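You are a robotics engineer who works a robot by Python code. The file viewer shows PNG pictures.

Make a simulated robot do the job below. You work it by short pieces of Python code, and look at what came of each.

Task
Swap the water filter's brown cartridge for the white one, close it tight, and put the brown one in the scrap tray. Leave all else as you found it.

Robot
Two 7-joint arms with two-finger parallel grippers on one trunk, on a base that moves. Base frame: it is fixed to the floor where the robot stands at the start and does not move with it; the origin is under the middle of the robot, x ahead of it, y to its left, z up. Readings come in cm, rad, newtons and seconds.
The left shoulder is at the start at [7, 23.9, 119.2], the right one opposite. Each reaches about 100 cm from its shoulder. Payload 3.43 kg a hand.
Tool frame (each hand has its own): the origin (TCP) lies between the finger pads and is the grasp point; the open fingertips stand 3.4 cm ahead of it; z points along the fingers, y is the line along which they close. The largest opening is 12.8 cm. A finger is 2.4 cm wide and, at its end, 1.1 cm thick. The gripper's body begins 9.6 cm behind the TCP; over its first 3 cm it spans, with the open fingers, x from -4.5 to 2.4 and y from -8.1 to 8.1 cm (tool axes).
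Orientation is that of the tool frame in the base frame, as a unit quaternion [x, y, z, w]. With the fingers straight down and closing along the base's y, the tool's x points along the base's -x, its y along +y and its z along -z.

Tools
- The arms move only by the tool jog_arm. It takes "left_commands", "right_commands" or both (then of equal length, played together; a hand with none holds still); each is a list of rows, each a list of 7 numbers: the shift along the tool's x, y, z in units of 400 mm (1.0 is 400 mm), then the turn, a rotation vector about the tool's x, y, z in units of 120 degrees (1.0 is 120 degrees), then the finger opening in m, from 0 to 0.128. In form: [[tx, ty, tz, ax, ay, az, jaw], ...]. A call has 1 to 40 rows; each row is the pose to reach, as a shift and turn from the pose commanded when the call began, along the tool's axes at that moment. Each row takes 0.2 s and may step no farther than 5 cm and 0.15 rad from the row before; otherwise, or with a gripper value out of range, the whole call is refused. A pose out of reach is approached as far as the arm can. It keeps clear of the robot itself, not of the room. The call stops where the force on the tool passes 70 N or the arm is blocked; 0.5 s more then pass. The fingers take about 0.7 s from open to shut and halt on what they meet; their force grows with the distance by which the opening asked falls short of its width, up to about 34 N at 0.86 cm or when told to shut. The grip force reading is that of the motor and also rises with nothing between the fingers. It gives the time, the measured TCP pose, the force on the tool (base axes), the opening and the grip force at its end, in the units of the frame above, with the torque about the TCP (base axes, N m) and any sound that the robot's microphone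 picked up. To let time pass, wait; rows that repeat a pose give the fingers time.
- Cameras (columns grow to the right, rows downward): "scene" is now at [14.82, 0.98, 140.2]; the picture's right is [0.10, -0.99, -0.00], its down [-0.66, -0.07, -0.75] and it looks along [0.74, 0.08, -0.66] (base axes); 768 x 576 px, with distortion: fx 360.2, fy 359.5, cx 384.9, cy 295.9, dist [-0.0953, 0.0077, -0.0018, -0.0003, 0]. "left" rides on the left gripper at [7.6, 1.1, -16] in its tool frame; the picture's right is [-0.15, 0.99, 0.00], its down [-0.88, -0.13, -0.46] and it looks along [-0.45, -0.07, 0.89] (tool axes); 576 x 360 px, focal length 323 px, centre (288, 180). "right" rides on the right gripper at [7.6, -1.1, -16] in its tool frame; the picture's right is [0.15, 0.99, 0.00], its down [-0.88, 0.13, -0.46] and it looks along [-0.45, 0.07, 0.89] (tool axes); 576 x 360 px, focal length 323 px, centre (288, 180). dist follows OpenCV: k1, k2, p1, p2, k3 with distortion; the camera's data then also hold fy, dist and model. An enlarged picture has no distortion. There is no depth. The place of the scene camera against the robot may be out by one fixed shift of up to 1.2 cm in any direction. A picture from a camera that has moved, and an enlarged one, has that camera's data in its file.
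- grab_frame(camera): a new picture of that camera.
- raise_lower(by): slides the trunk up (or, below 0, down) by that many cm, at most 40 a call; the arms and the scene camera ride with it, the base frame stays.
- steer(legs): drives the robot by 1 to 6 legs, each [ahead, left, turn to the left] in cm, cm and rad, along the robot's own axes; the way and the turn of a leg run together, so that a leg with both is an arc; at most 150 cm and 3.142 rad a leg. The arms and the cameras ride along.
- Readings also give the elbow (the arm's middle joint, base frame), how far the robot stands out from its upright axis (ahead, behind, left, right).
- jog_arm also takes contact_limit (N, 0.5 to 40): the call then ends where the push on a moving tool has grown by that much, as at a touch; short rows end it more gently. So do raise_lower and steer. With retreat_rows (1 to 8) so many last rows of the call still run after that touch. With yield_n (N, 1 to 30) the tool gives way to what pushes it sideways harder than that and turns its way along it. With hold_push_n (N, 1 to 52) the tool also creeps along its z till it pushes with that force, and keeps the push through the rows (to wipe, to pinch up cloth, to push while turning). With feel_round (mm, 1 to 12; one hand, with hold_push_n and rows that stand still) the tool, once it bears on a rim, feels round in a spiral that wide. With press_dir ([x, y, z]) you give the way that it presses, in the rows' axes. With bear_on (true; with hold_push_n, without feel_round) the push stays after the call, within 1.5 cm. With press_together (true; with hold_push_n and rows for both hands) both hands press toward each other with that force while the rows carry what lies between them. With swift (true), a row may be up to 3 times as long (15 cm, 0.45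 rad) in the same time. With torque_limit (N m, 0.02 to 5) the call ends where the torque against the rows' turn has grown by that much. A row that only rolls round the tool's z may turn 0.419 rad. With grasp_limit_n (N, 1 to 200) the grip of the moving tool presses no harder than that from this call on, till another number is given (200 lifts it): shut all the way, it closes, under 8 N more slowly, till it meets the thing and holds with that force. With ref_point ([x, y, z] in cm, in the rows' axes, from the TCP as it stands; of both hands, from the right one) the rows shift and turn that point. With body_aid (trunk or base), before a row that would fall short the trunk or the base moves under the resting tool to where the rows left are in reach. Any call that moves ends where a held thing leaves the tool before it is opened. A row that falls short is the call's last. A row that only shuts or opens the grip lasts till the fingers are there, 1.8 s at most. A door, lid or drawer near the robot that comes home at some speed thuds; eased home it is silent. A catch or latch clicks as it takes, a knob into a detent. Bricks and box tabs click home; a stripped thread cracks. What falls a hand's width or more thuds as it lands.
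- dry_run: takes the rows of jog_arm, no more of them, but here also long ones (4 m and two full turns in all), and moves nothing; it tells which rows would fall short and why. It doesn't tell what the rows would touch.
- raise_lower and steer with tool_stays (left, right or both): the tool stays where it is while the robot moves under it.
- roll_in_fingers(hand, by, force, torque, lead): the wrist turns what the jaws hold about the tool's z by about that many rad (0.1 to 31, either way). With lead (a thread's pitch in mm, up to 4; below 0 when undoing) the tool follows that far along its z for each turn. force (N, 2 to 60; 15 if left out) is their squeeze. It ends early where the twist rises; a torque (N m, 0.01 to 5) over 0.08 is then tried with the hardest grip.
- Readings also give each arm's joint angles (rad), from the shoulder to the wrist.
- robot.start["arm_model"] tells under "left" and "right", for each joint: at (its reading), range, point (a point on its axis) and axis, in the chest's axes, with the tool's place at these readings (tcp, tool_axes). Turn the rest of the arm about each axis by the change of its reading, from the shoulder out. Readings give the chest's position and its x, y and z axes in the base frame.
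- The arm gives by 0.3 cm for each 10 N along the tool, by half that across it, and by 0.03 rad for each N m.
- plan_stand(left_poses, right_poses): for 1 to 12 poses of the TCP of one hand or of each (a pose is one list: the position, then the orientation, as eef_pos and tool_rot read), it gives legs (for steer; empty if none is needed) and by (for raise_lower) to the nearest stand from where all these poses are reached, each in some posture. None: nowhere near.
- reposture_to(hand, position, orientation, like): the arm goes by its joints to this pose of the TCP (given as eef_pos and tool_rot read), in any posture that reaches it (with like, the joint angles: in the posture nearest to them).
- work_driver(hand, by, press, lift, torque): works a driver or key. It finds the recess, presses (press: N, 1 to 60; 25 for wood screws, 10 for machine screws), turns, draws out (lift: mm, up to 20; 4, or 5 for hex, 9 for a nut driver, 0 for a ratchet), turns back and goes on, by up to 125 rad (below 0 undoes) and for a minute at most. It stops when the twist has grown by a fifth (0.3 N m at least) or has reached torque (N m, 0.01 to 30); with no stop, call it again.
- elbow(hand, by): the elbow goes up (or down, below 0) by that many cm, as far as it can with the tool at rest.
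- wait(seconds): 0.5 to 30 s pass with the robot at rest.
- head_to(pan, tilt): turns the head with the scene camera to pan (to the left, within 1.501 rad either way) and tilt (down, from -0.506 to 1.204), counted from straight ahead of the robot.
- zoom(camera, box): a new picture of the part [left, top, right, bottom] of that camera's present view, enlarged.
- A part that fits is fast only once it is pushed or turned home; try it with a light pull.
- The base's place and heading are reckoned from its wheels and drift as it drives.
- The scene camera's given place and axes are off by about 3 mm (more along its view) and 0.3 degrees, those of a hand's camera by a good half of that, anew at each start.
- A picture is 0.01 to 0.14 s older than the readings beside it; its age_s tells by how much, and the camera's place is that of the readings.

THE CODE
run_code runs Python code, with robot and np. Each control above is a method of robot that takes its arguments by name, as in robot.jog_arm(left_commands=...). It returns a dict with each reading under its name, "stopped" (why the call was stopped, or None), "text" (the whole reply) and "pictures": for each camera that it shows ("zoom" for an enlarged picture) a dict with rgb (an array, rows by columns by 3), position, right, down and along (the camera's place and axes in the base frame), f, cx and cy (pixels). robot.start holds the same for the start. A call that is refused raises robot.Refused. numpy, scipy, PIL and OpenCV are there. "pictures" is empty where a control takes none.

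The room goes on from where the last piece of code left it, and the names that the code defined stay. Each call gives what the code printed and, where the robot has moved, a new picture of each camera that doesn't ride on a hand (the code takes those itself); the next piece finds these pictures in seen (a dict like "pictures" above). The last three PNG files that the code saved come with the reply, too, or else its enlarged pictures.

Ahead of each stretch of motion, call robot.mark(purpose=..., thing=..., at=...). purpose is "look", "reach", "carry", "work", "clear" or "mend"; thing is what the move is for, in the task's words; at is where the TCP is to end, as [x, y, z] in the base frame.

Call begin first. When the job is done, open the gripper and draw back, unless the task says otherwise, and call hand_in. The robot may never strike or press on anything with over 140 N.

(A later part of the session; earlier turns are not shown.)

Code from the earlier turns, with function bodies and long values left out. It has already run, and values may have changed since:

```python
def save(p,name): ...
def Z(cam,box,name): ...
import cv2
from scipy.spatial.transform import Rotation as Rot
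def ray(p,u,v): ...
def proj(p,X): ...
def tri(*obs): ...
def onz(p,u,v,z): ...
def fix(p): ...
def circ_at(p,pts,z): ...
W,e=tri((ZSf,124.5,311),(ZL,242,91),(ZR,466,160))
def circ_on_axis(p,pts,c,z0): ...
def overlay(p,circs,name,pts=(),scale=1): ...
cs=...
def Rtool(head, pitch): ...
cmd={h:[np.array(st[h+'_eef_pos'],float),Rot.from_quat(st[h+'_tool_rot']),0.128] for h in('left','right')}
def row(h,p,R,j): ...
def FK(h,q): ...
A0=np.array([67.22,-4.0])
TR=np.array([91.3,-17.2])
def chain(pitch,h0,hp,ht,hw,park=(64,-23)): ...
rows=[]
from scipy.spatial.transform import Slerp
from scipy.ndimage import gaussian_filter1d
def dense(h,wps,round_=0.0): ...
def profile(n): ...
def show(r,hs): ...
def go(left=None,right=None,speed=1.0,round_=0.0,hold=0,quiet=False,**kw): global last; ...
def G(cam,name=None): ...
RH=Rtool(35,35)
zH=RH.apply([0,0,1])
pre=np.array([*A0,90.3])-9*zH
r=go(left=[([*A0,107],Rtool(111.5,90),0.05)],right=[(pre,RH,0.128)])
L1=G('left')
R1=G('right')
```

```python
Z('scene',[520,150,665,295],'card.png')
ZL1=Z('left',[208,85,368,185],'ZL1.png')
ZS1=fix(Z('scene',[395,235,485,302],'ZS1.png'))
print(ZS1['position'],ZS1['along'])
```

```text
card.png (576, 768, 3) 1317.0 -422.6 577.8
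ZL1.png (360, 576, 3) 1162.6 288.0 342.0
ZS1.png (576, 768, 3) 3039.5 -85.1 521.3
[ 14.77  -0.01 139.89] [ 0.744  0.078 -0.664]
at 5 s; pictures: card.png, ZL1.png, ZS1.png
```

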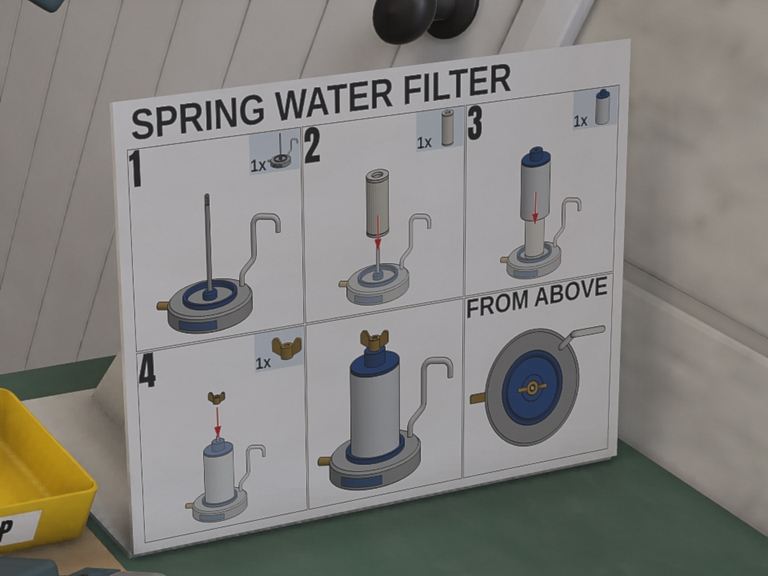

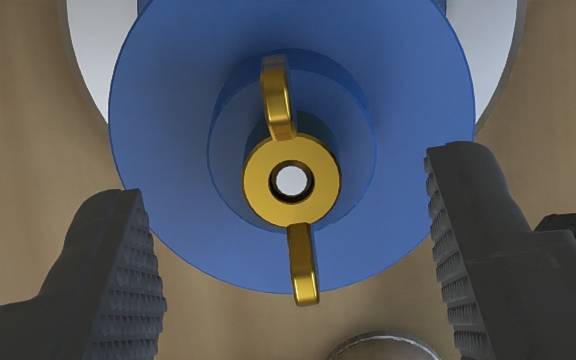

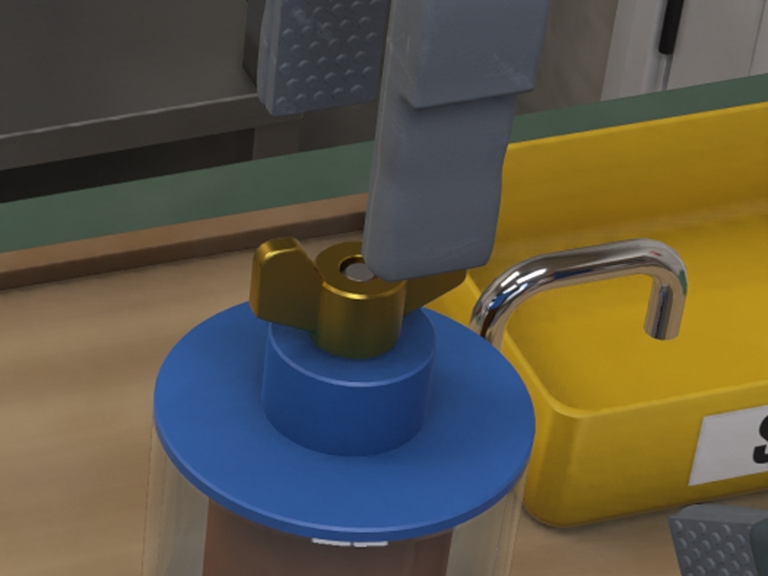

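```python
print(tri((ZL1,292,181),(ZS1,359,269)), onz(ZL1,292,181,101.05), onz(ZL1,292,181,101.25))
a,b=onz(ZL1,278,97,102),onz(ZL1,307,295,102); print(a,b,np.degrees(np.arctan2(*(b-a)[1::-1])))
def toolpts(h,r,pts):
    return np.array(r[h+'_eef_pos'])+Rot.from_quat(r[h+'_tool_rot']).apply(pts)
w=4.89/2
ft=toolpts('left',r,[[sx*1.2,sy*w,3.4] for sx in(1,-1) for sy in(1,-1)])
print(proj(ZL1,ft)); print(proj(ZS1,ft))
ZR1=Z('right',[200,170,360,270],'ZR1.png')
overlay(ZL1,cs[:3],'o1.png',ft,2); overlay(ZS1,cs[:3],'o2.png',ft,1); overlay(ZR1,cs[:3],'o3.png',[],2)
```

```text
(array([ 67.139,  -4.003, 101.124]), [0.03, 0.03]) [ 67.126  -4.005 101.05 ] [ 67.143  -4.072 101.25 ]
[ 67.821  -5.84  102.   ] [ 66.374  -2.075 102.   ] 111.01182247712904
[[420.2   150.297]
 [138.953 189.845]
 [432.705 277.702]
 [165.613 313.305]]
[[473.253 218.115]
 [381.505  87.537]
 [361.51  237.417]
 [275.237 104.817]]
ZR1.png (360, 576, 3) 1162.6 316.8 36.0
at 5 s; pictures: o1.png, o2.png, o3.png
```

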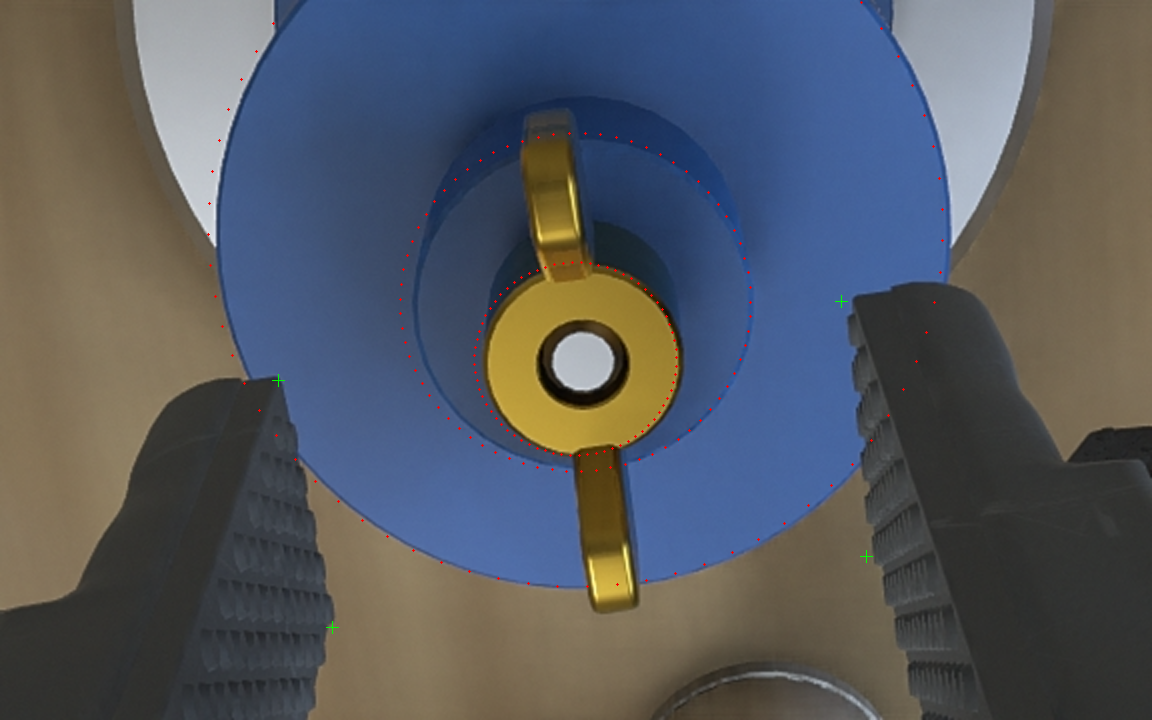

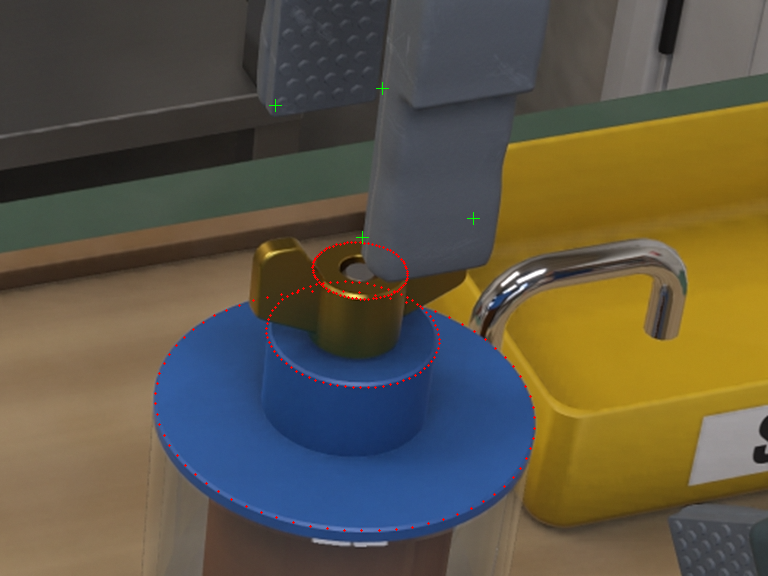

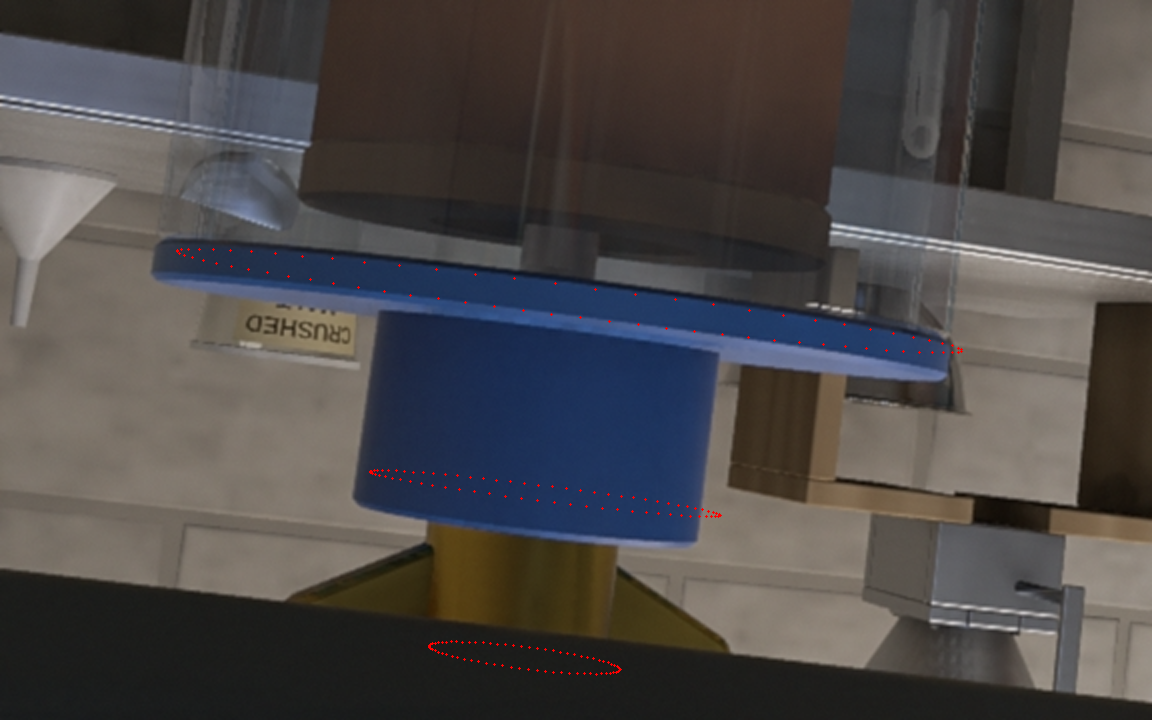

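```python
ftR=toolpts('right',r,[[sx*1.2,sy*6.4,3.4] for sx in(1,-1) for sy in(1,-1)])
Za=Z('right',[140,95,236,175],'a.png'); Zb=Z('right',[345,125,441,205],'b.png')
overlay(Za,[],'o1.png',ftR,1.5); overlay(Zb,[],'o2.png',ftR,1.5)
print(proj(Za,ftR),proj(Zb,ftR))
import os; os.remove('a.png'); os.remove('b.png')
```

```text
a.png (360, 576, 3) 1453.2 738.0 382.5
b.png (360, 576, 3) 1453.2 -184.5 247.5
[[1195.092  232.021]
 [ 291.445  103.513]
 [1148.949  379.808]
 [ 290.001  264.07 ]] [[ 272.592   97.021]
 [-631.055  -31.487]
 [ 226.449  244.808]
 [-632.499  129.07 ]]
at 5 s; pictures: o1.png, o2.png
```

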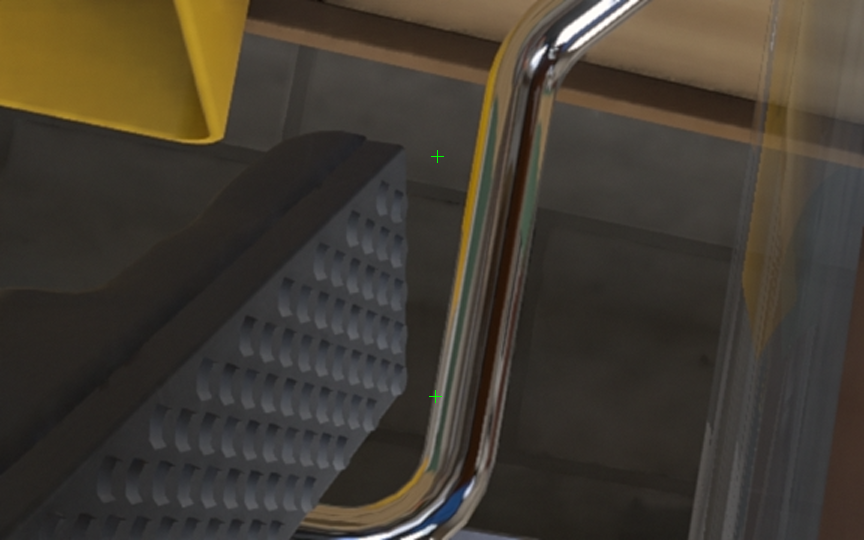

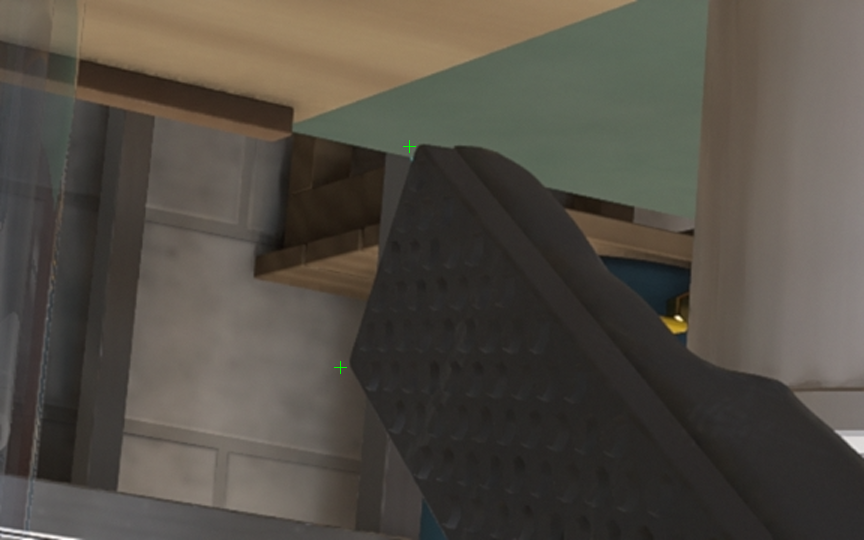

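```python
for h in('left','right'): cmd[h][0]=np.array(r[h+'_eef_pos'],float)
A0=np.array([67.18,-4.03])
PH=np.array([*A0,89.9])-0.6*zH
robot.mark(purpose="reach",thing="filter housing and wing nut",at=[float(x) for x in PH])
r=go(left=[([*A0,103.25],Rtool(111,90),0.04)],right=[(PH,RH,0.11)],speed=0.55)
L2=Z('left',[188,95,388,220],'L2.png'); R2=G('right','R2.png'); S2=fix(Z('scene',[380,235,510,350],'S2.png'))
```

```text
t 6.5 stopped None
  left pos [67.29, -3.9, 103.02] err [ 0.11  0.13 -0.23] rot err deg [ 0.06  0.09 -0.06] F [-0.4, 0.6, -0.7] M [-0.01, 0.01, 0.04] w 4.07 g 0.1
  right pos [66.62, -4.35, 90.37] err [-0.157 -0.038  0.126] rot err deg [ 0.14  0.09 -0.01] F [0.3, 0.1, -0.2] M [0.01, 0.0, -0.02] w 10.91 g 0.0
  > left joints allow a turn about the tool's z of: [2.793, -3.491]
  > right joints allow a turn about the tool's z of: [4.363, -1.396]
L2.png (360, 576, 3) 930.0 288.0 244.8
S2.png (576, 768, 3) 1775.5 82.9 304.3
at 7 s; pictures: scene, L2.png, R2.png, S2.png
```

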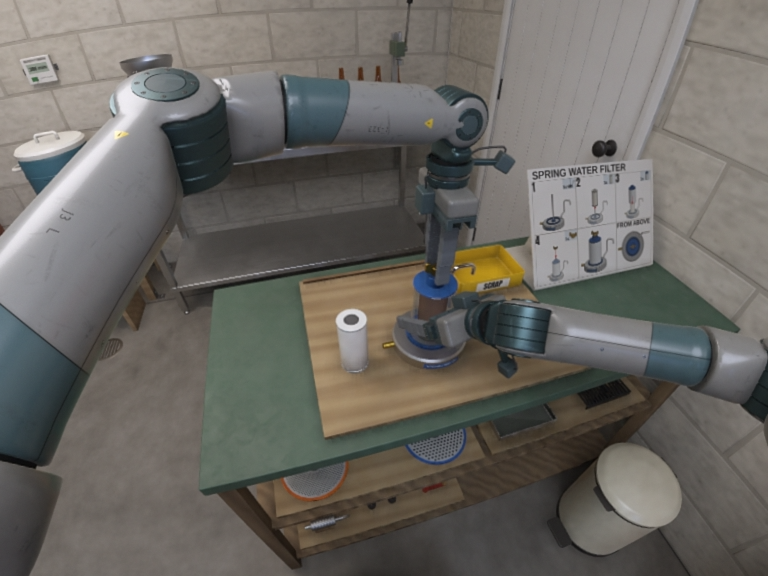

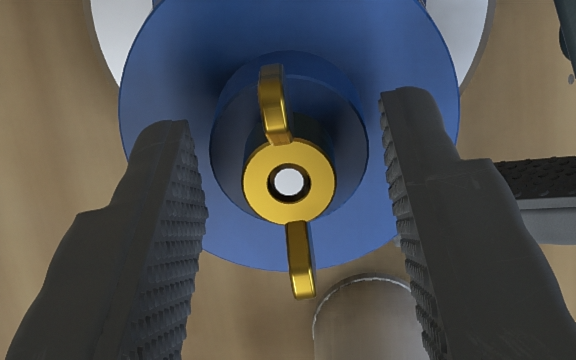

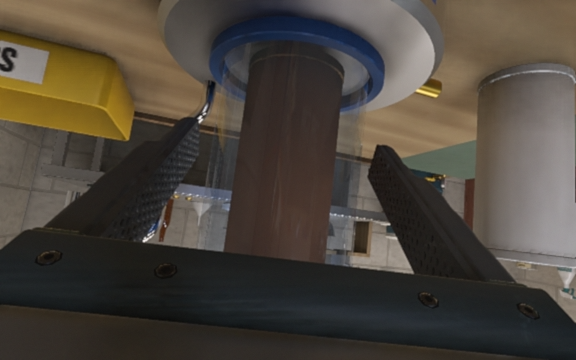

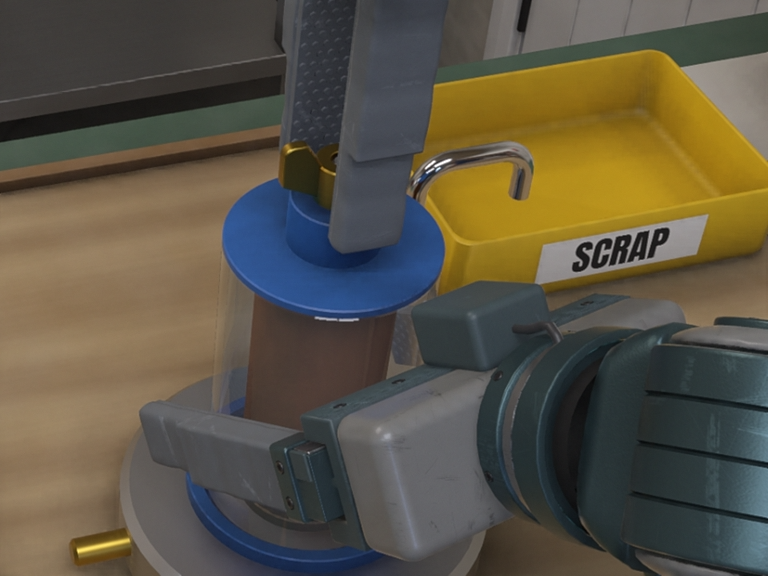

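```python
cmd['left'][0]+=np.array([0.03,-0.03,-0.29]); cmd['right'][0]+=np.array([-0.19,0,0.03])
g=robot.grab_frame(camera='left'); print(g['text']); print(cmd['left'][0],cmd['right'][0])
print(onz(L2,289.5,182,101.15), L2['position'], toolpts('left',r,[7.6,1.1,-16]))
print(ZL1['position'])
```

```text
taken
[ 67.21  -4.06 102.96] [66.587 -4.312 90.274]
[ 67.105  -4.05  101.15 ] [ 68.82 -11.45 118.83] [ 69.005 -11.409 119.009]
[ 68.93 -11.4  123.05]
at 7 s; pictures: none, as the robot has not moved
```

```python
def grip(h,j,**kw):
    global last
    r=robot.jog_arm(**{h+'_commands':[[0,0,0,0,0,0,j]]},**kw); cmd[h][2]=j; last=r; show(r,['left','right']); return r
robot.mark(purpose="reach",thing="filter housing",at=[float(x) for x in cmd['right'][0]])
r=grip('right',0.0,grasp_limit_n=25)
robot.mark(purpose="reach",thing="wing nut",at=[67.2,-4.06,103.2])
r=robot.jog_arm(left_commands=[[0,0,-0.24/40,0,0,0,0.036],[0,0,-0.24/40,0,0,0,0.0]],grasp_limit_n=200)
cmd['left'][0][2]+=0.24; cmd['left'][2]=0; show(r,['left','right'])
L3=Z('left',[208,105,368,205],'L3.png'); R3=G('right','R3.png'); print(L3['position'],R3['position'])
```

```text
t 8.4 stopped None
  left pos [67.3, -3.93, 103.02] err [0.09 0.13 0.06] rot err deg [ 0.06  0.09 -0.06] F [-0.2, -0.8, 0.6] M [-0.02, 0.02, -0.03] w 4.07 g 0.0
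  right pos [66.67, -4.44, 90.29] err [ 0.083 -0.128  0.016] rot err deg [-0.07  0.07 -0.14] F [-0.3, -4.2, 0.0] M [0.0, -0.05, 0.04] w 8.19 g 20.3
  > right joints allow a turn about the tool's z of: [4.363, -1.396]
t 9.0 stopped None
  left pos [67.17, -3.99, 103.21] err [-0.04  0.07  0.01] rot err deg [ 0.06  0.09 -0.06] F [0.1, 0.8, 0.4] M [-0.03, -0.02, -0.08] w 1.8 g 34.2
  right pos [66.67, -4.43, 90.29] err [ 0.083 -0.118  0.016] rot err deg [-0.21  0.19 -0.45] F [0.4, -2.9, 1.1] M [-0.52, -0.43, -1.1] w 8.15 g 20.3
  > left joints allow a turn about the tool's z of: [2.793, -3.491]
L3.png (360, 576, 3) 1162.6 288.0 270.0
[ 68.9  -11.5  119.08] [ 52.8  -15.22  93.54]
at 9 s; pictures: scene, L3.png, R3.png
```

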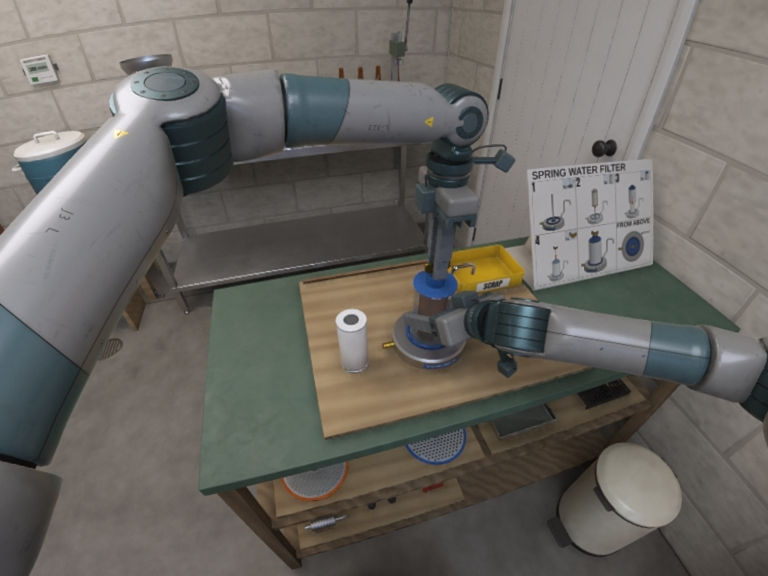

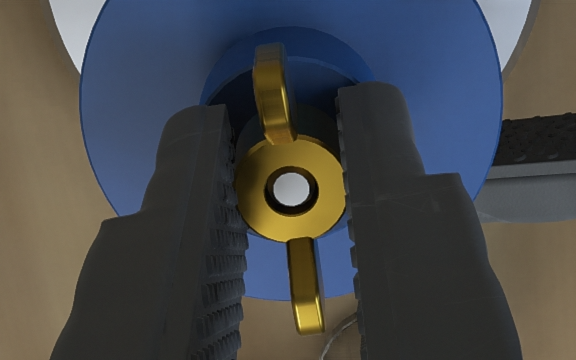

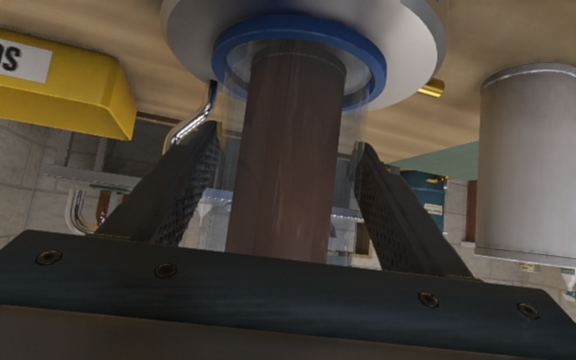

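```python
yawL=111.0
def lrows(seq):
    # seq of (pos or None, yaw deg, jaw): left tool upright
    p0,R0_,_=cmd['left']; rows=[]
    for p,y,j in seq:
        rows.append([*map(float,R0_.inv().apply(np.array(p)-p0)/40),0,0,float(-(y-yawL)/120),float(j)])
    return rows
def lgo(seq,both=True,**kw):
    global yawL,last
    r=robot.jog_arm(left_commands=lrows(seq),**kw); last=r
    p,y,j=seq[-1]; yawL=y; cmd['left']=[np.array(p,float),Rtool(y,90),j]
    show(r,['left','right'] if both else ['left'])
    return r
robot.mark(purpose="work",thing="wing nut",at=[67.2,-4.06,103.2])
p=cmd['left'][0].copy()
r=lgo([(p,113,0),(p,116,0),(p,119,0)])
L4=Z('left',[208,105,368,205],'L4.png')
```

```text
t 10.1 stopped None
  left pos [67.16, -3.99, 103.21] err [-0.05  0.07  0.01] rot err deg [-0.   -0.   -0.18] F [-0.6, 2.1, 0.3] M [-0.02, 0.01, -0.04] w 1.8 g 33.9
  right pos [66.68, -4.42, 90.28] err [ 0.093 -0.108  0.006] rot err deg [-0.21  0.19 -0.45] F [0.9, -4.1, 0.3] M [-0.21, -0.1, -0.25] w 8.15 g 19.7
  > left joints allow a turn about the tool's z of: [2.967, -3.316]
L4.png (360, 576, 3) 1162.6 288.0 270.0
at 10 s; pictures: scene, L4.png
```

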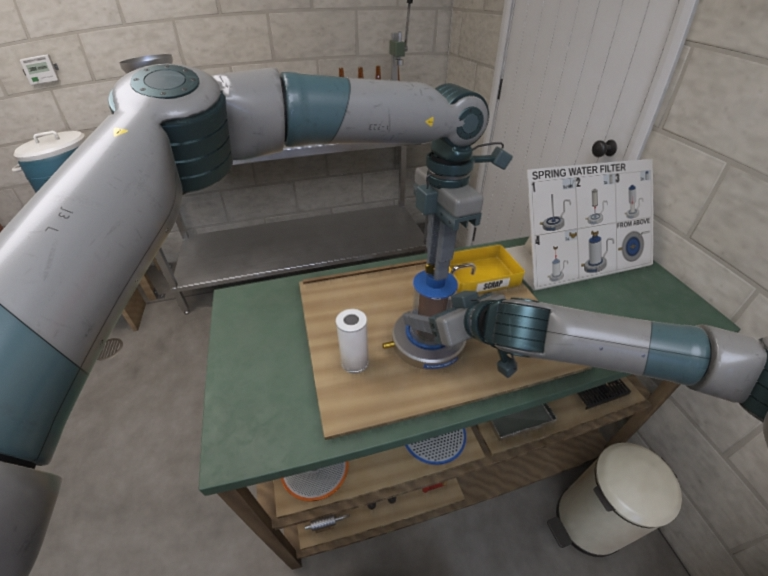

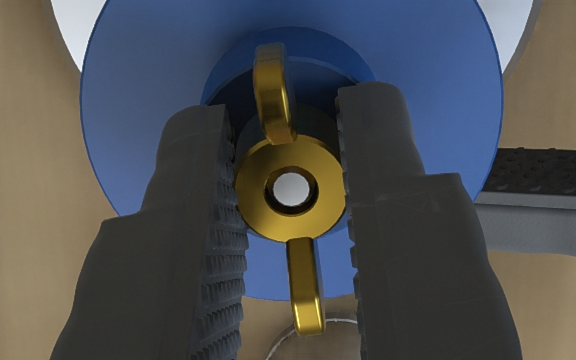

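```python
def turnseq(p0,p1,y0,y1,j,step=23.5):
    n=1
    def prof(n):
        v=np.minimum(np.minimum(np.arange(1,n+1),np.arange(n,0,-1))/1.8,1.0); return np.cumsum(v)/v.sum()
    while np.diff(np.r_[0,prof(n)]).max()*abs(y1-y0)>step: n+=1
    return [(np.array(p0)+(np.array(p1)-p0)*u,y0+(y1-y0)*u,j) for u in prof(n)]
p=cmd['left'][0].copy()
r=lgo(turnseq(p,p+[0,0,0.1],119,240,0))
turned=129
L5=Z('left',[208,105,368,205],'L5.png'); S5=fix(Z('scene',[395,235,485,302],'S5.png'))
```

```text
t 12.2 stopped None
  left pos [67.17, -4.01, 103.25] err [-0.04  0.05 -0.05] rot err deg [ 0. -0.  0.] F [-1.4, 1.2, -0.8] M [-0.06, -0.08, -0.01] w 1.8 g 33.8
  right pos [66.75, -4.38, 90.4] err [ 0.163 -0.068  0.126] rot err deg [-0.07  0.24 -0.25] F [-0.5, 0.3, 0.8] M [-0.08, 0.0, 0.02] w 8.15 g 20.1
  > left joints allow a turn about the tool's z of: [5.061, -1.222]
L5.png (360, 576, 3) 1162.6 288.0 270.0
S5.png (576, 768, 3) 3039.5 -85.1 521.3
at 12 s; pictures: scene, L5.png, S5.png
```

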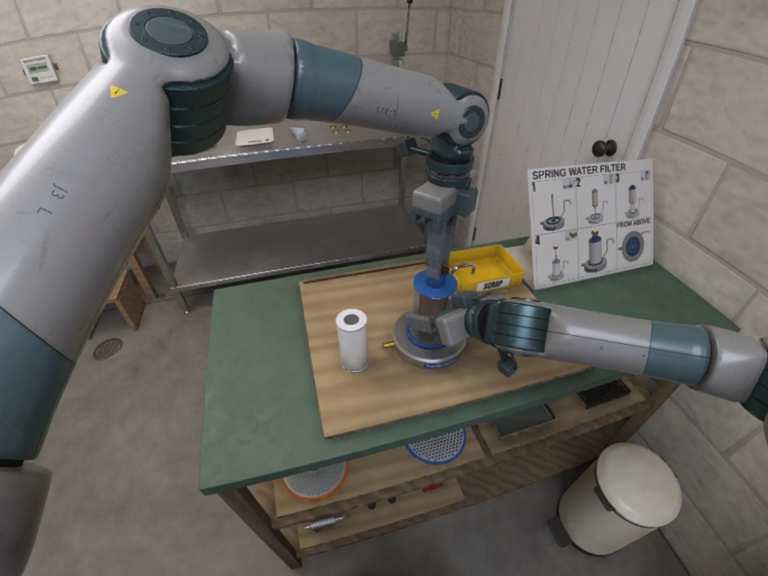

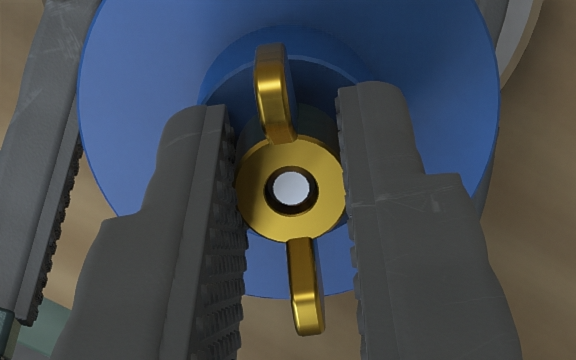

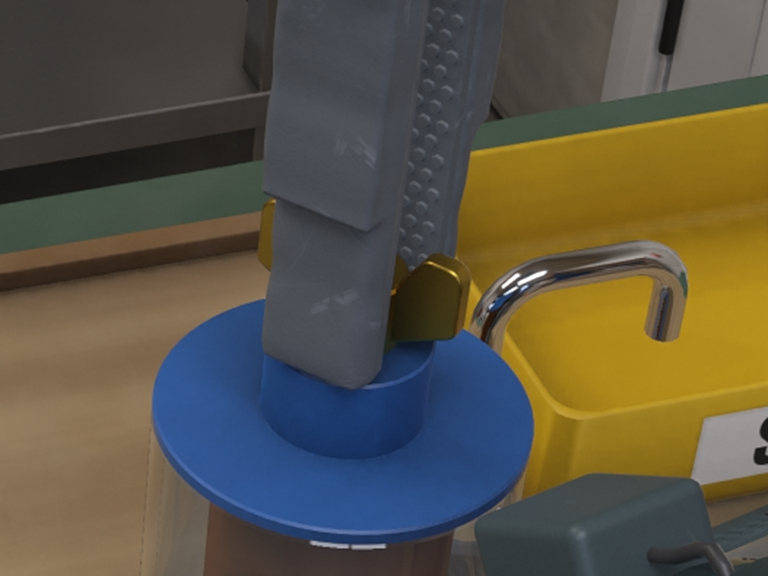

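```python
def undo(zg,rise,y0=60,y1=240):
    global turned
    p=cmd['left'][0].copy(); g=np.array([p[0],p[1],zg])
    seq=[(p,yawL,0.06)]+turnseq(p,g,yawL,y0,0.06)+[(g,y0,0)]+turnseq(g,g+[0,0,rise],y0,y1,0)
    r=lgo(seq); turned+=y1-y0; return r
r=undo(103.25,0.2)
L6=Z('left',[208,105,368,205],'L6.png'); S6=fix(Z('scene',[395,235,485,302],'S6.png'))
def shift(a,b,box,m=25):
    x0,y0,x1,y1=box; A=a['rgb'][y0:y1,x0:x1].astype(np.float32); B=b['rgb'][y0-m:y1+m,x0-m:x1+m].astype(np.float32)
    c=cv2.matchTemplate(B,A,cv2.TM_CCOEFF_NORMED); i,j=np.unravel_index(c.argmax(),c.shape)
    sub=lambda u,v,w:(u-w)/(2*(u-2*v+w))
    try: return np.array([j-m+sub(*c[i,j-1:j+2]),i-m+sub(*c[i-1:i+2,j]),c.max()])
    except Exception: return np.array([j-m,i-m,c.max()])
print('wing',shift(S5,S6,(415,250,472,330)),'spout',shift(S5,S6,(560,235,700,345)))
```

```text
t 17.9 stopped None
  left pos [67.18, -4.14, 103.32] err [-0.03 -0.08 -0.13] rot err deg [-0.1  -0.06  0.1 ] F [0.2, 0.8, -2.6] M [-0.01, -0.03, -0.01] w 1.8 g 33.8
  right pos [66.75, -4.39, 90.4] err [ 0.163 -0.078  0.126] rot err deg [-0.14  0.27  0.14] F [0.1, 0.9, 1.0] M [-0.08, -0.05, -0.01] w 8.15 g 19.7
  > left joints allow a turn about the tool's z of: [5.061, -1.222]
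L6.png (360, 576, 3) 1162.6 288.0 270.0
S6.png (576, 768, 3) 3039.5 -85.1 521.3
wing [-0.039 -1.636  0.978] spout [-0.401  0.859  0.995]
at 18 s; pictures: scene, L6.png, S6.png
```

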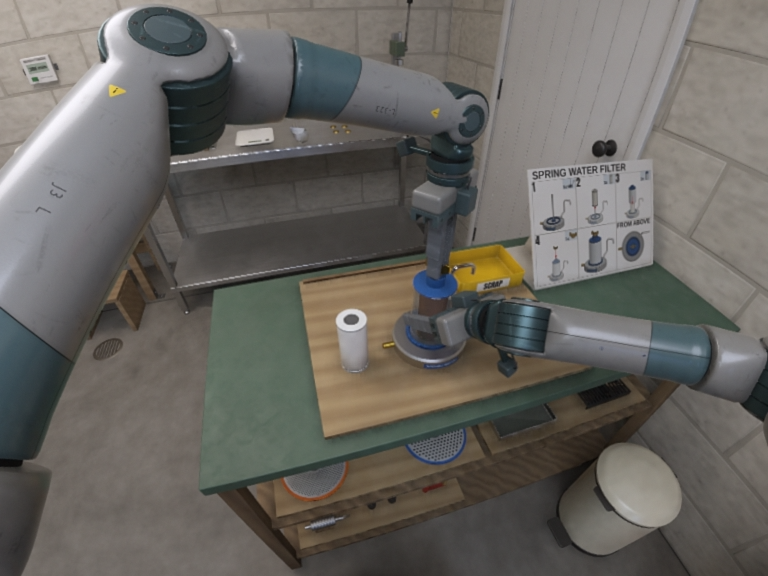

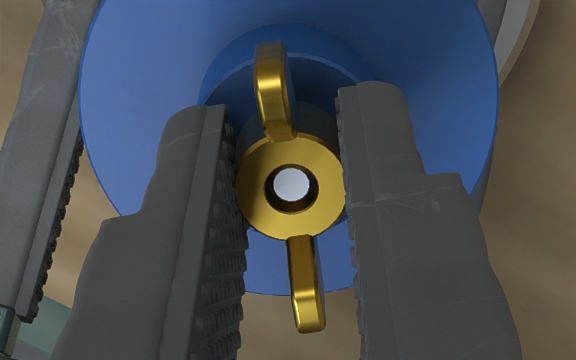

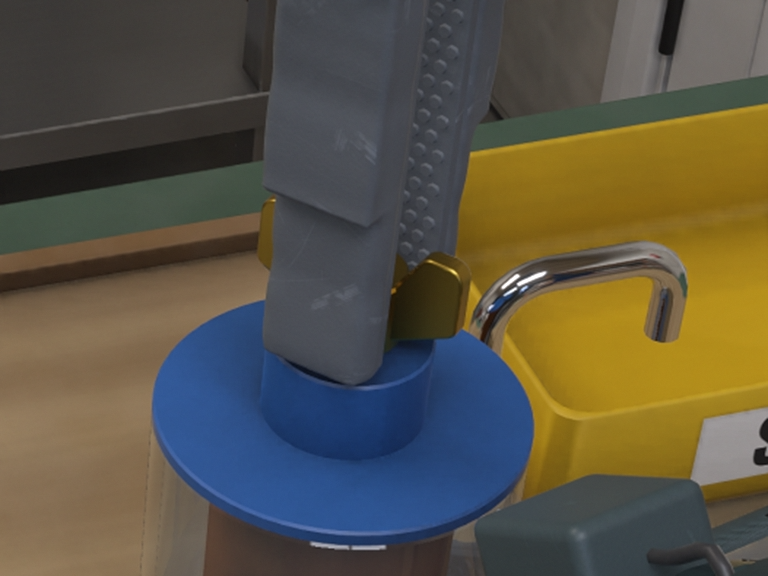

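```python
def Zq(cam,box):
    p=robot.zoom(camera=cam,box=box)['pictures']['zoom']; return fix(p) if cam=='scene' else p
prevS=S6; free=False
def undo_loop(n):
    global prevS,free,r
    for k in range(n):
        zg=103.2+turned/360*0.125
        r=undo(zg,0.25)
        Sx=Zq('scene',[395,235,485,302]); dy=int(round((turned-180-309)/360*0.125*37))
        a=shift(prevS,Sx,(415,248-dy,472,325-dy)); b=shift(prevS,Sx,(560,235,700,345))
        up=-(a[1]-b[1])/37; print('turned',turned,'rise',round(up,3),a,b); prevS=Sx
        F=np.array(r['left_force'])
        if r['stopped'] or F[2]>-1.8 or up>0.15 or np.linalg.norm(F)>12 or abs(r['left_grip_width']-1.8)>0.1:
            free=True; break
    save(Sx,'S7.png'); Z('left',[208,105,368,205],'L7.png')
undo_loop(4)
```

```text
t 23.3 stopped None
  left pos [67.08, -4.15, 103.48] err [-0.13  -0.09  -0.077] rot err deg [-0.1  -0.06  0.  ] F [0.2, -2.3, -2.9] M [-0.07, -0.03, -0.04] w 1.8 g 33.5
  right pos [66.75, -4.41, 90.4] err [ 0.163 -0.098  0.126] rot err deg [ 0.02  0.11 -0.09] F [-1.2, 1.3, 0.7] M [-0.03, -0.02, -0.02] w 8.15 g 19.9
  > left joints allow a turn about the tool's z of: [5.061, -1.222]
turned 489 rise 0.046 [-2.316  0.309  0.985] [-2.18   2.014  0.996]
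t 29.6 stopped None
  left pos [67.11, -4.1, 103.45] err [-0.1  -0.04 -0.17] rot err deg [-0.06  0.1  -0.25] F [-0.9, 0.9, -2.0] M [-0.03, 0.13, -0.03] w 1.8 g 33.8
  right pos [66.76, -4.39, 90.4] err [ 0.173 -0.078  0.126] rot err deg [-0.1   0.17 -0.12] F [-0.2, 1.0, 0.6] M [-0.03, 0.01, -0.04] w 8.15 g 19.8
  > left joints allow a turn about the tool's z of: [5.061, -1.222]
turned 669 rise 0.043 [ 2.694 -0.211  0.974] [1.962 1.384 0.993]
t 35.4 stopped None
  left pos [67.19, -4.1, 103.57] err [-0.02  -0.04  -0.112] rot err deg [0.1  0.06 0.  ] F [-0.8, 0.3, -1.6] M [-0.03, 0.17, -0.06] w 1.8 g 34.5
  right pos [66.75, -4.39, 90.4] err [ 0.163 -0.078  0.126] rot err deg [-0.1   0.17 -0.12] F [0.3, 0.9, 0.3] M [-0.09, -0.04, 0.0] w 8.15 g 20.4
  > left joints allow a turn about the tool's z of: [5.061, -1.222]
turned 849 rise 0.098 [ 1.494 -9.392  0.972] [ 1.017 -5.77   0.996]
L7.png (360, 576, 3) 1162.6 288.0 270.0
at 35 s; pictures: scene, S7.png, L7.png
```

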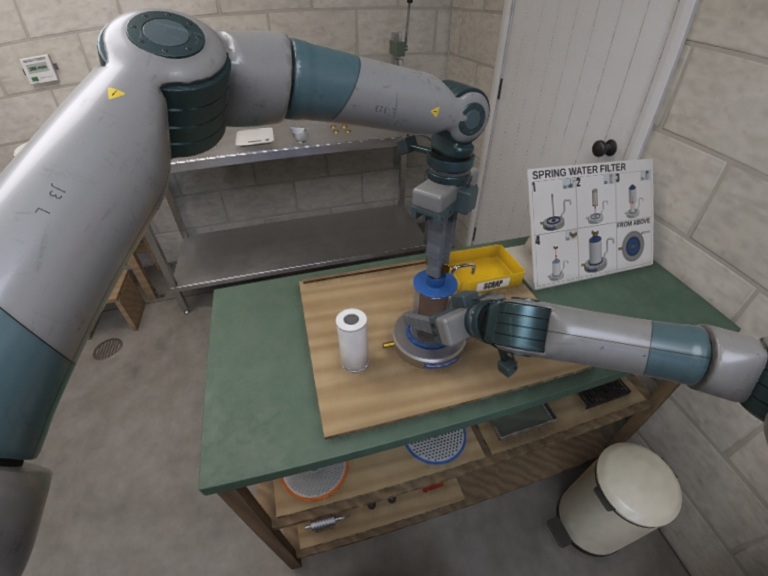

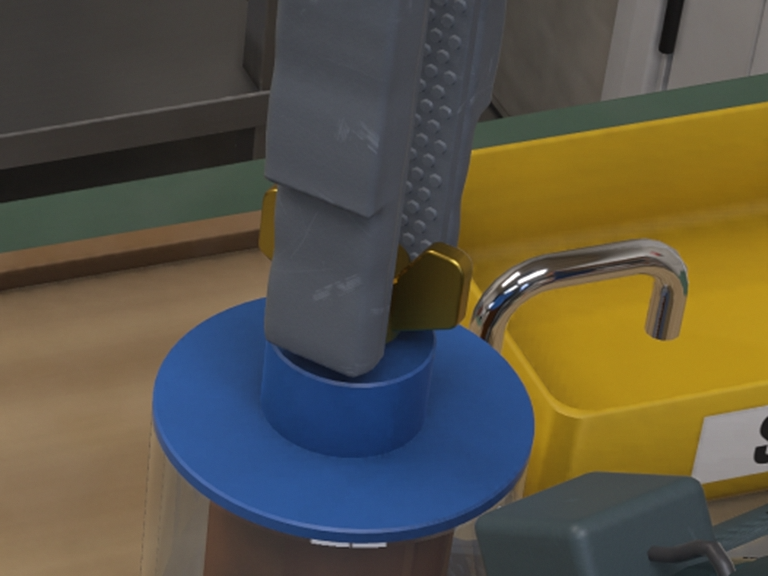

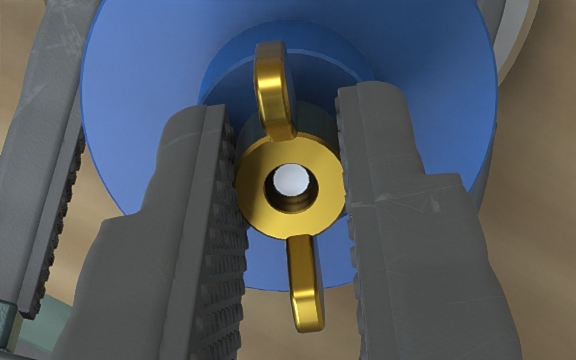

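```python
p=cmd['left'][0].copy()
r=lgo([(p+[0,0,0.2],240,0)])
Sx=Zq('scene',[395,235,485,302]); print(shift(prevS,Sx,(415,240,472,320)),shift(prevS,Sx,(560,235,700,345)))
```

```text
t 35.8 stopped None
  left pos [67.19, -4.1, 103.57] err [-0.02  -0.04  -0.312] rot err deg [0.1  0.06 0.  ] F [0.5, -1.5, -4.5] M [-0.06, 0.19, 0.05] w 1.8 g 33.8
  right pos [66.75, -4.4, 90.4] err [ 0.163 -0.088  0.126] rot err deg [ 0.07  0.12 -0.19] F [-1.5, 1.7, 2.1] M [-0.07, -0.01, 0.01] w 8.15 g 20.9
  > left joints allow a turn about the tool's z of: [5.061, -1.222]
[-0.382  0.09   0.992] [-0.267 -0.13   0.997]
at 36 s; pictures: scene, 081_zoom.png
```

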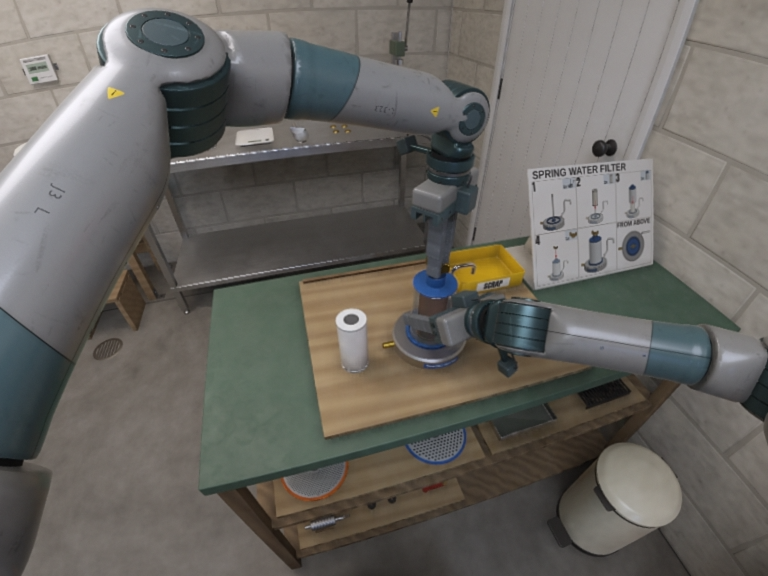

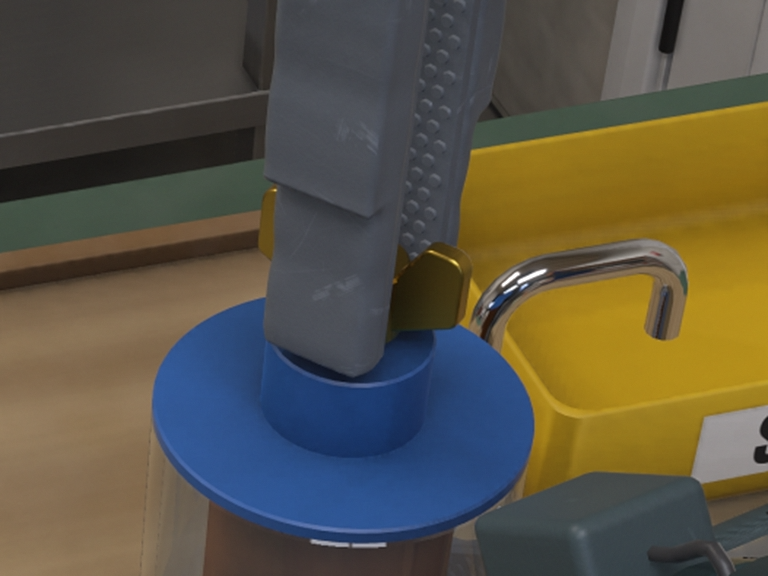

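```python
def undo_loop(n):
    global prevS,free,r
    for k in range(n):
        zg=103.2+turned/360*0.125
        r=undo(zg,0.4)
        Sx=Zq('scene',[395,235,485,302]); dy=int(round((turned-180-309)/360*0.125*37))
        a=shift(prevS,Sx,(415,248-dy,475,325-dy)); b=shift(prevS,Sx,(560,235,700,345))
        up=-(a[1]-b[1])/37; print('turned',turned,'rise',round(up,3),a,b); prevS=Sx
        F=np.array(r['left_force'])
        if r['stopped'] or F[2]>-1.8 or up>0.18 or np.linalg.norm(F)>12 or abs(r['left_grip_width']-1.8)>0.1:
            print('CHECK'); break
    save(Sx,'S7.png'); Z('left',[208,105,368,205],'L7.png')
undo_loop(6)
```

```text
t 42.3 stopped None
  left pos [67.18, -3.95, 103.55] err [-0.03   0.11  -0.345] rot err deg [0.2  0.11 0.  ] F [2.0, 1.8, -7.5] M [-0.01, -0.06, -0.03] w 1.8 g 34.2
  right pos [66.78, -4.4, 90.4] err [ 0.193 -0.088  0.126] rot err deg [-0.1   0.17 -0.12] F [1.3, 0.0, 1.0] M [-0.07, -0.04, -0.01] w 8.15 g 19.8
  > left joints allow a turn about the tool's z of: [5.061, -1.222]
turned 1029 rise 0.053 [ 1.566 -3.043  0.974] [ 1.214 -1.069  0.996]
t 48.8 stopped None
  left pos [67.2, -3.92, 103.65] err [-0.01   0.14  -0.307] rot err deg [ 0.04  0.16 -0.25] F [-0.7, 0.8, -9.6] M [-0.06, 0.14, -0.02] w 1.8 g 33.8
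  right pos [66.77, -4.39, 90.4] err [ 0.183 -0.078  0.126] rot err deg [-0.1   0.17 -0.12] F [-0.9, 0.7, 1.4] M [-0.09, 0.0, -0.03] w 8.15 g 19.9
  > left joints allow a turn about the tool's z of: [5.061, -1.222]
turned 1209 rise 0.044 [-0.478  1.325  0.982] [-0.849  2.96   0.997]
t 54.9 stopped None
  left pos [67.21, -3.89, 103.7] err [-0.    0.17 -0.32] rot err deg [-0.04 -0.16  0.16] F [3.7, 0.5, -5.9] M [-0.02, -0.05, -0.04] w 1.8 g 34.3
  right pos [66.77, -4.4, 90.4] err [ 0.183 -0.088  0.126] rot err deg [-0.1   0.17 -0.12] F [-0.1, 1.2, 1.8] M [-0.07, -0.04, -0.01] w 8.15 g 19.6
  > left joints allow a turn about the tool's z of: [5.061, -1.222]
turned 1389 rise 0.075 [ 0.785 -4.042  0.983] [ 0.103 -1.254  0.995]
t 61.1 stopped None
  left pos [66.97, -4.15, 104.04] err [-0.24  -0.09  -0.042] rot err deg [-0.02  0.26 -0.16] F [-0.2, 0.0, -0.1] M [0.03, 0.0, 0.0] w 1.8 g 34.0
  right pos [66.76, -4.4, 90.4] err [ 0.173 -0.088  0.126] rot err deg [-0.07  0.07 -0.14] F [-0.7, -0.1, 0.3] M [-0.06, -0.03, 0.02] w 8.15 g 20.3
  > left joints allow a turn about the tool's z of: [5.061, -1.222]
turned 1569 rise 0.413 [  4.374 -16.178   0.945] [-0.955 -0.905  0.996]
CHECK
L7.png (360, 576, 3) 1162.6 288.0 270.0
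at 61 s; pictures: scene, S7.png, L7.png
```

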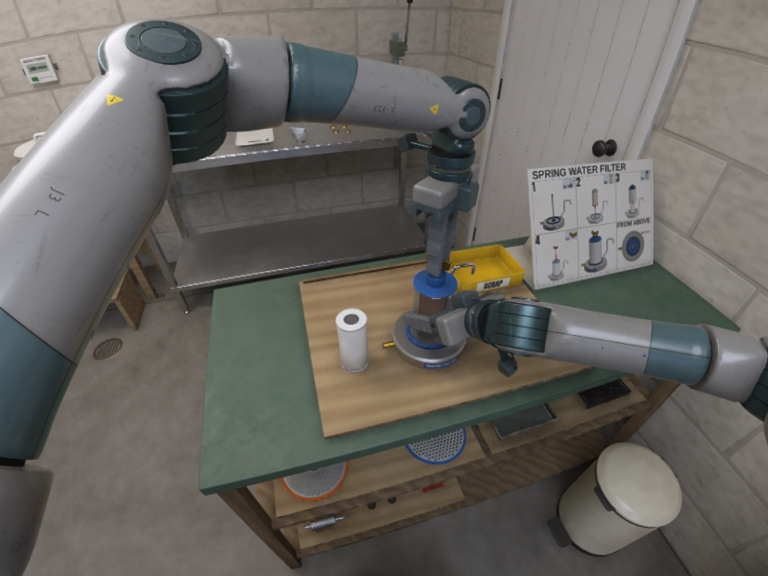

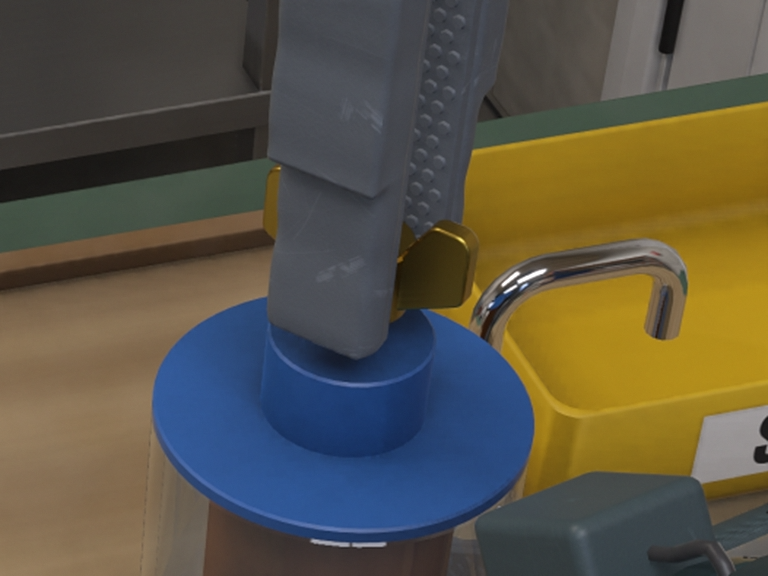

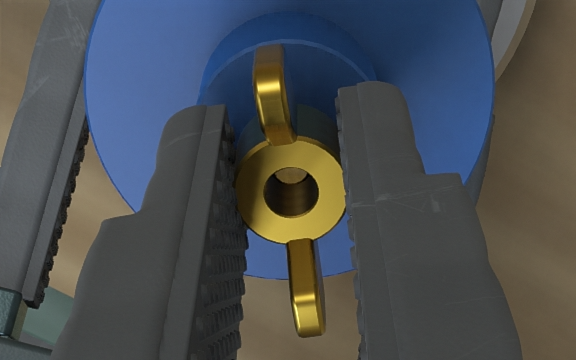

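```python
Lref=Zq('left',[208,105,368,205]); nut_off_pose=(np.array(r['left_eef_pos']),r['left_tool_rot']); print(Lref['position'])
Sseat=Zq('scene',[380,235,510,350]); Rseat=G('right'); RseatZ=Zq('right',[180,0,420,150]); seat_read=(r['right_eef_pos'],r['right_tool_rot'])
p=cmd['left'][0].copy()
robot.mark(purpose="carry",thing="wing nut",at=[62,38,111])
r=go(left=[(p+[0,0,5],Rtool(240,90),0),([62,38,111],Rtool(240,90),0)],round_=1.0,speed=0.9)
Z('left',[208,105,368,205],'L8.png'); S8=fix(Z('scene',[410,256,466,298],'S8.png'))
```

```text
[ 72.     1.99 120.04]
t 65.0 stopped None
  left pos [61.9, 37.98, 111.07] err [-0.1  -0.02  0.07] rot err deg [-0.02  0.26 -0.16] F [-0.6, -0.2, -0.5] M [-0.02, 0.03, -0.04] w 1.8 g 34.4
  > left joints allow a turn about the tool's z of: [4.712, -1.396]
L8.png (360, 576, 3) 1162.6 288.0 270.0
S8.png (576, 768, 3) 4442.7 -274.0 522.1
at 65 s; pictures: scene, L8.png, S8.png
```

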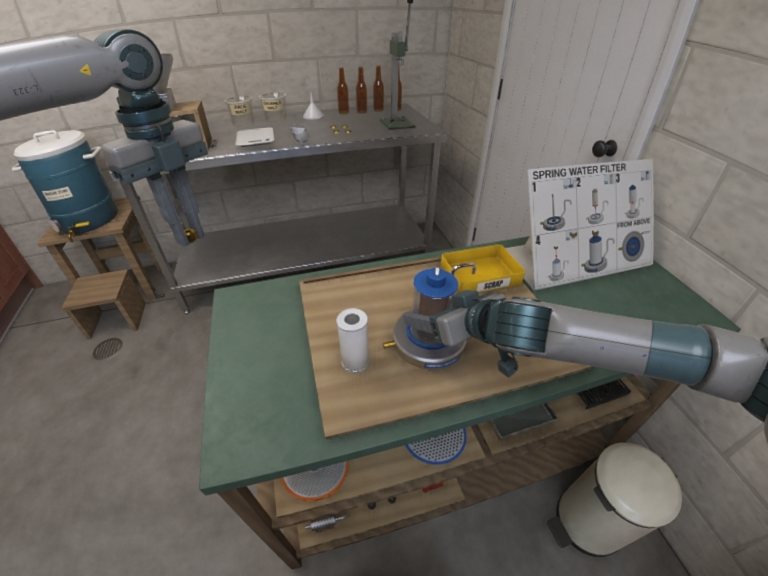

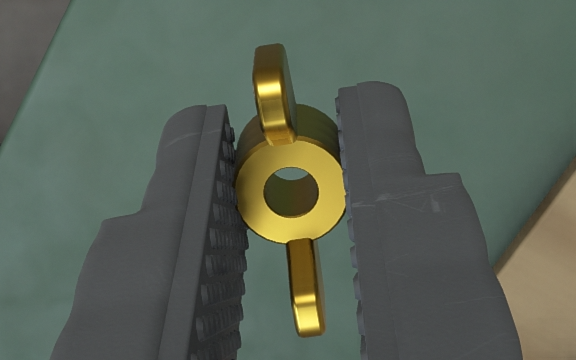

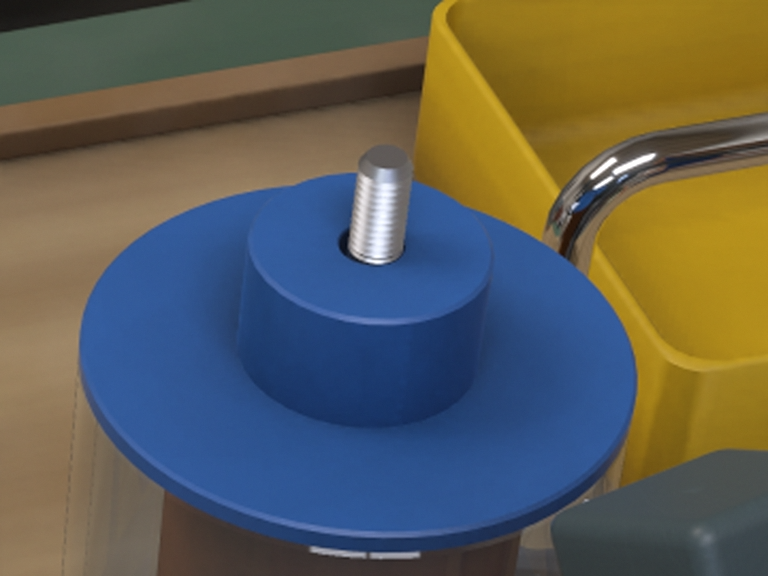

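```python
PHc=cmd['right'][0].copy()
PH1=PHc+[0.08,-0.05,0]
robot.mark(purpose="carry",thing="filter housing",at=[float(x) for x in PH1+[0,0,20]])
r=go(right=[(PH1+[0,0,4.8],RH,0)],speed=0.3,contact_limit=14)
Rup=G('right','R9.png'); RupZ=Zq('right',[180,0,420,150]); Sup=fix(Z('scene',[380,215,510,330],'S9.png')); up_read=(r['right_eef_pos'],r['right_tool_rot'])
```

```text
t 68.3 stopped None
  right pos [66.79, -4.3, 95.16] err [0.123 0.062 0.086] rot err deg [-0.04  0.3  -0.06] F [0.5, -0.1, -2.3] M [0.01, 0.05, 0.0] w 8.15 g 20.7
  > right joints allow a turn about the tool's z of: [6.283, -1.571]
S9.png (576, 768, 3) 1773.9 82.9 405.2
at 68 s; pictures: scene, R9.png, S9.png
```

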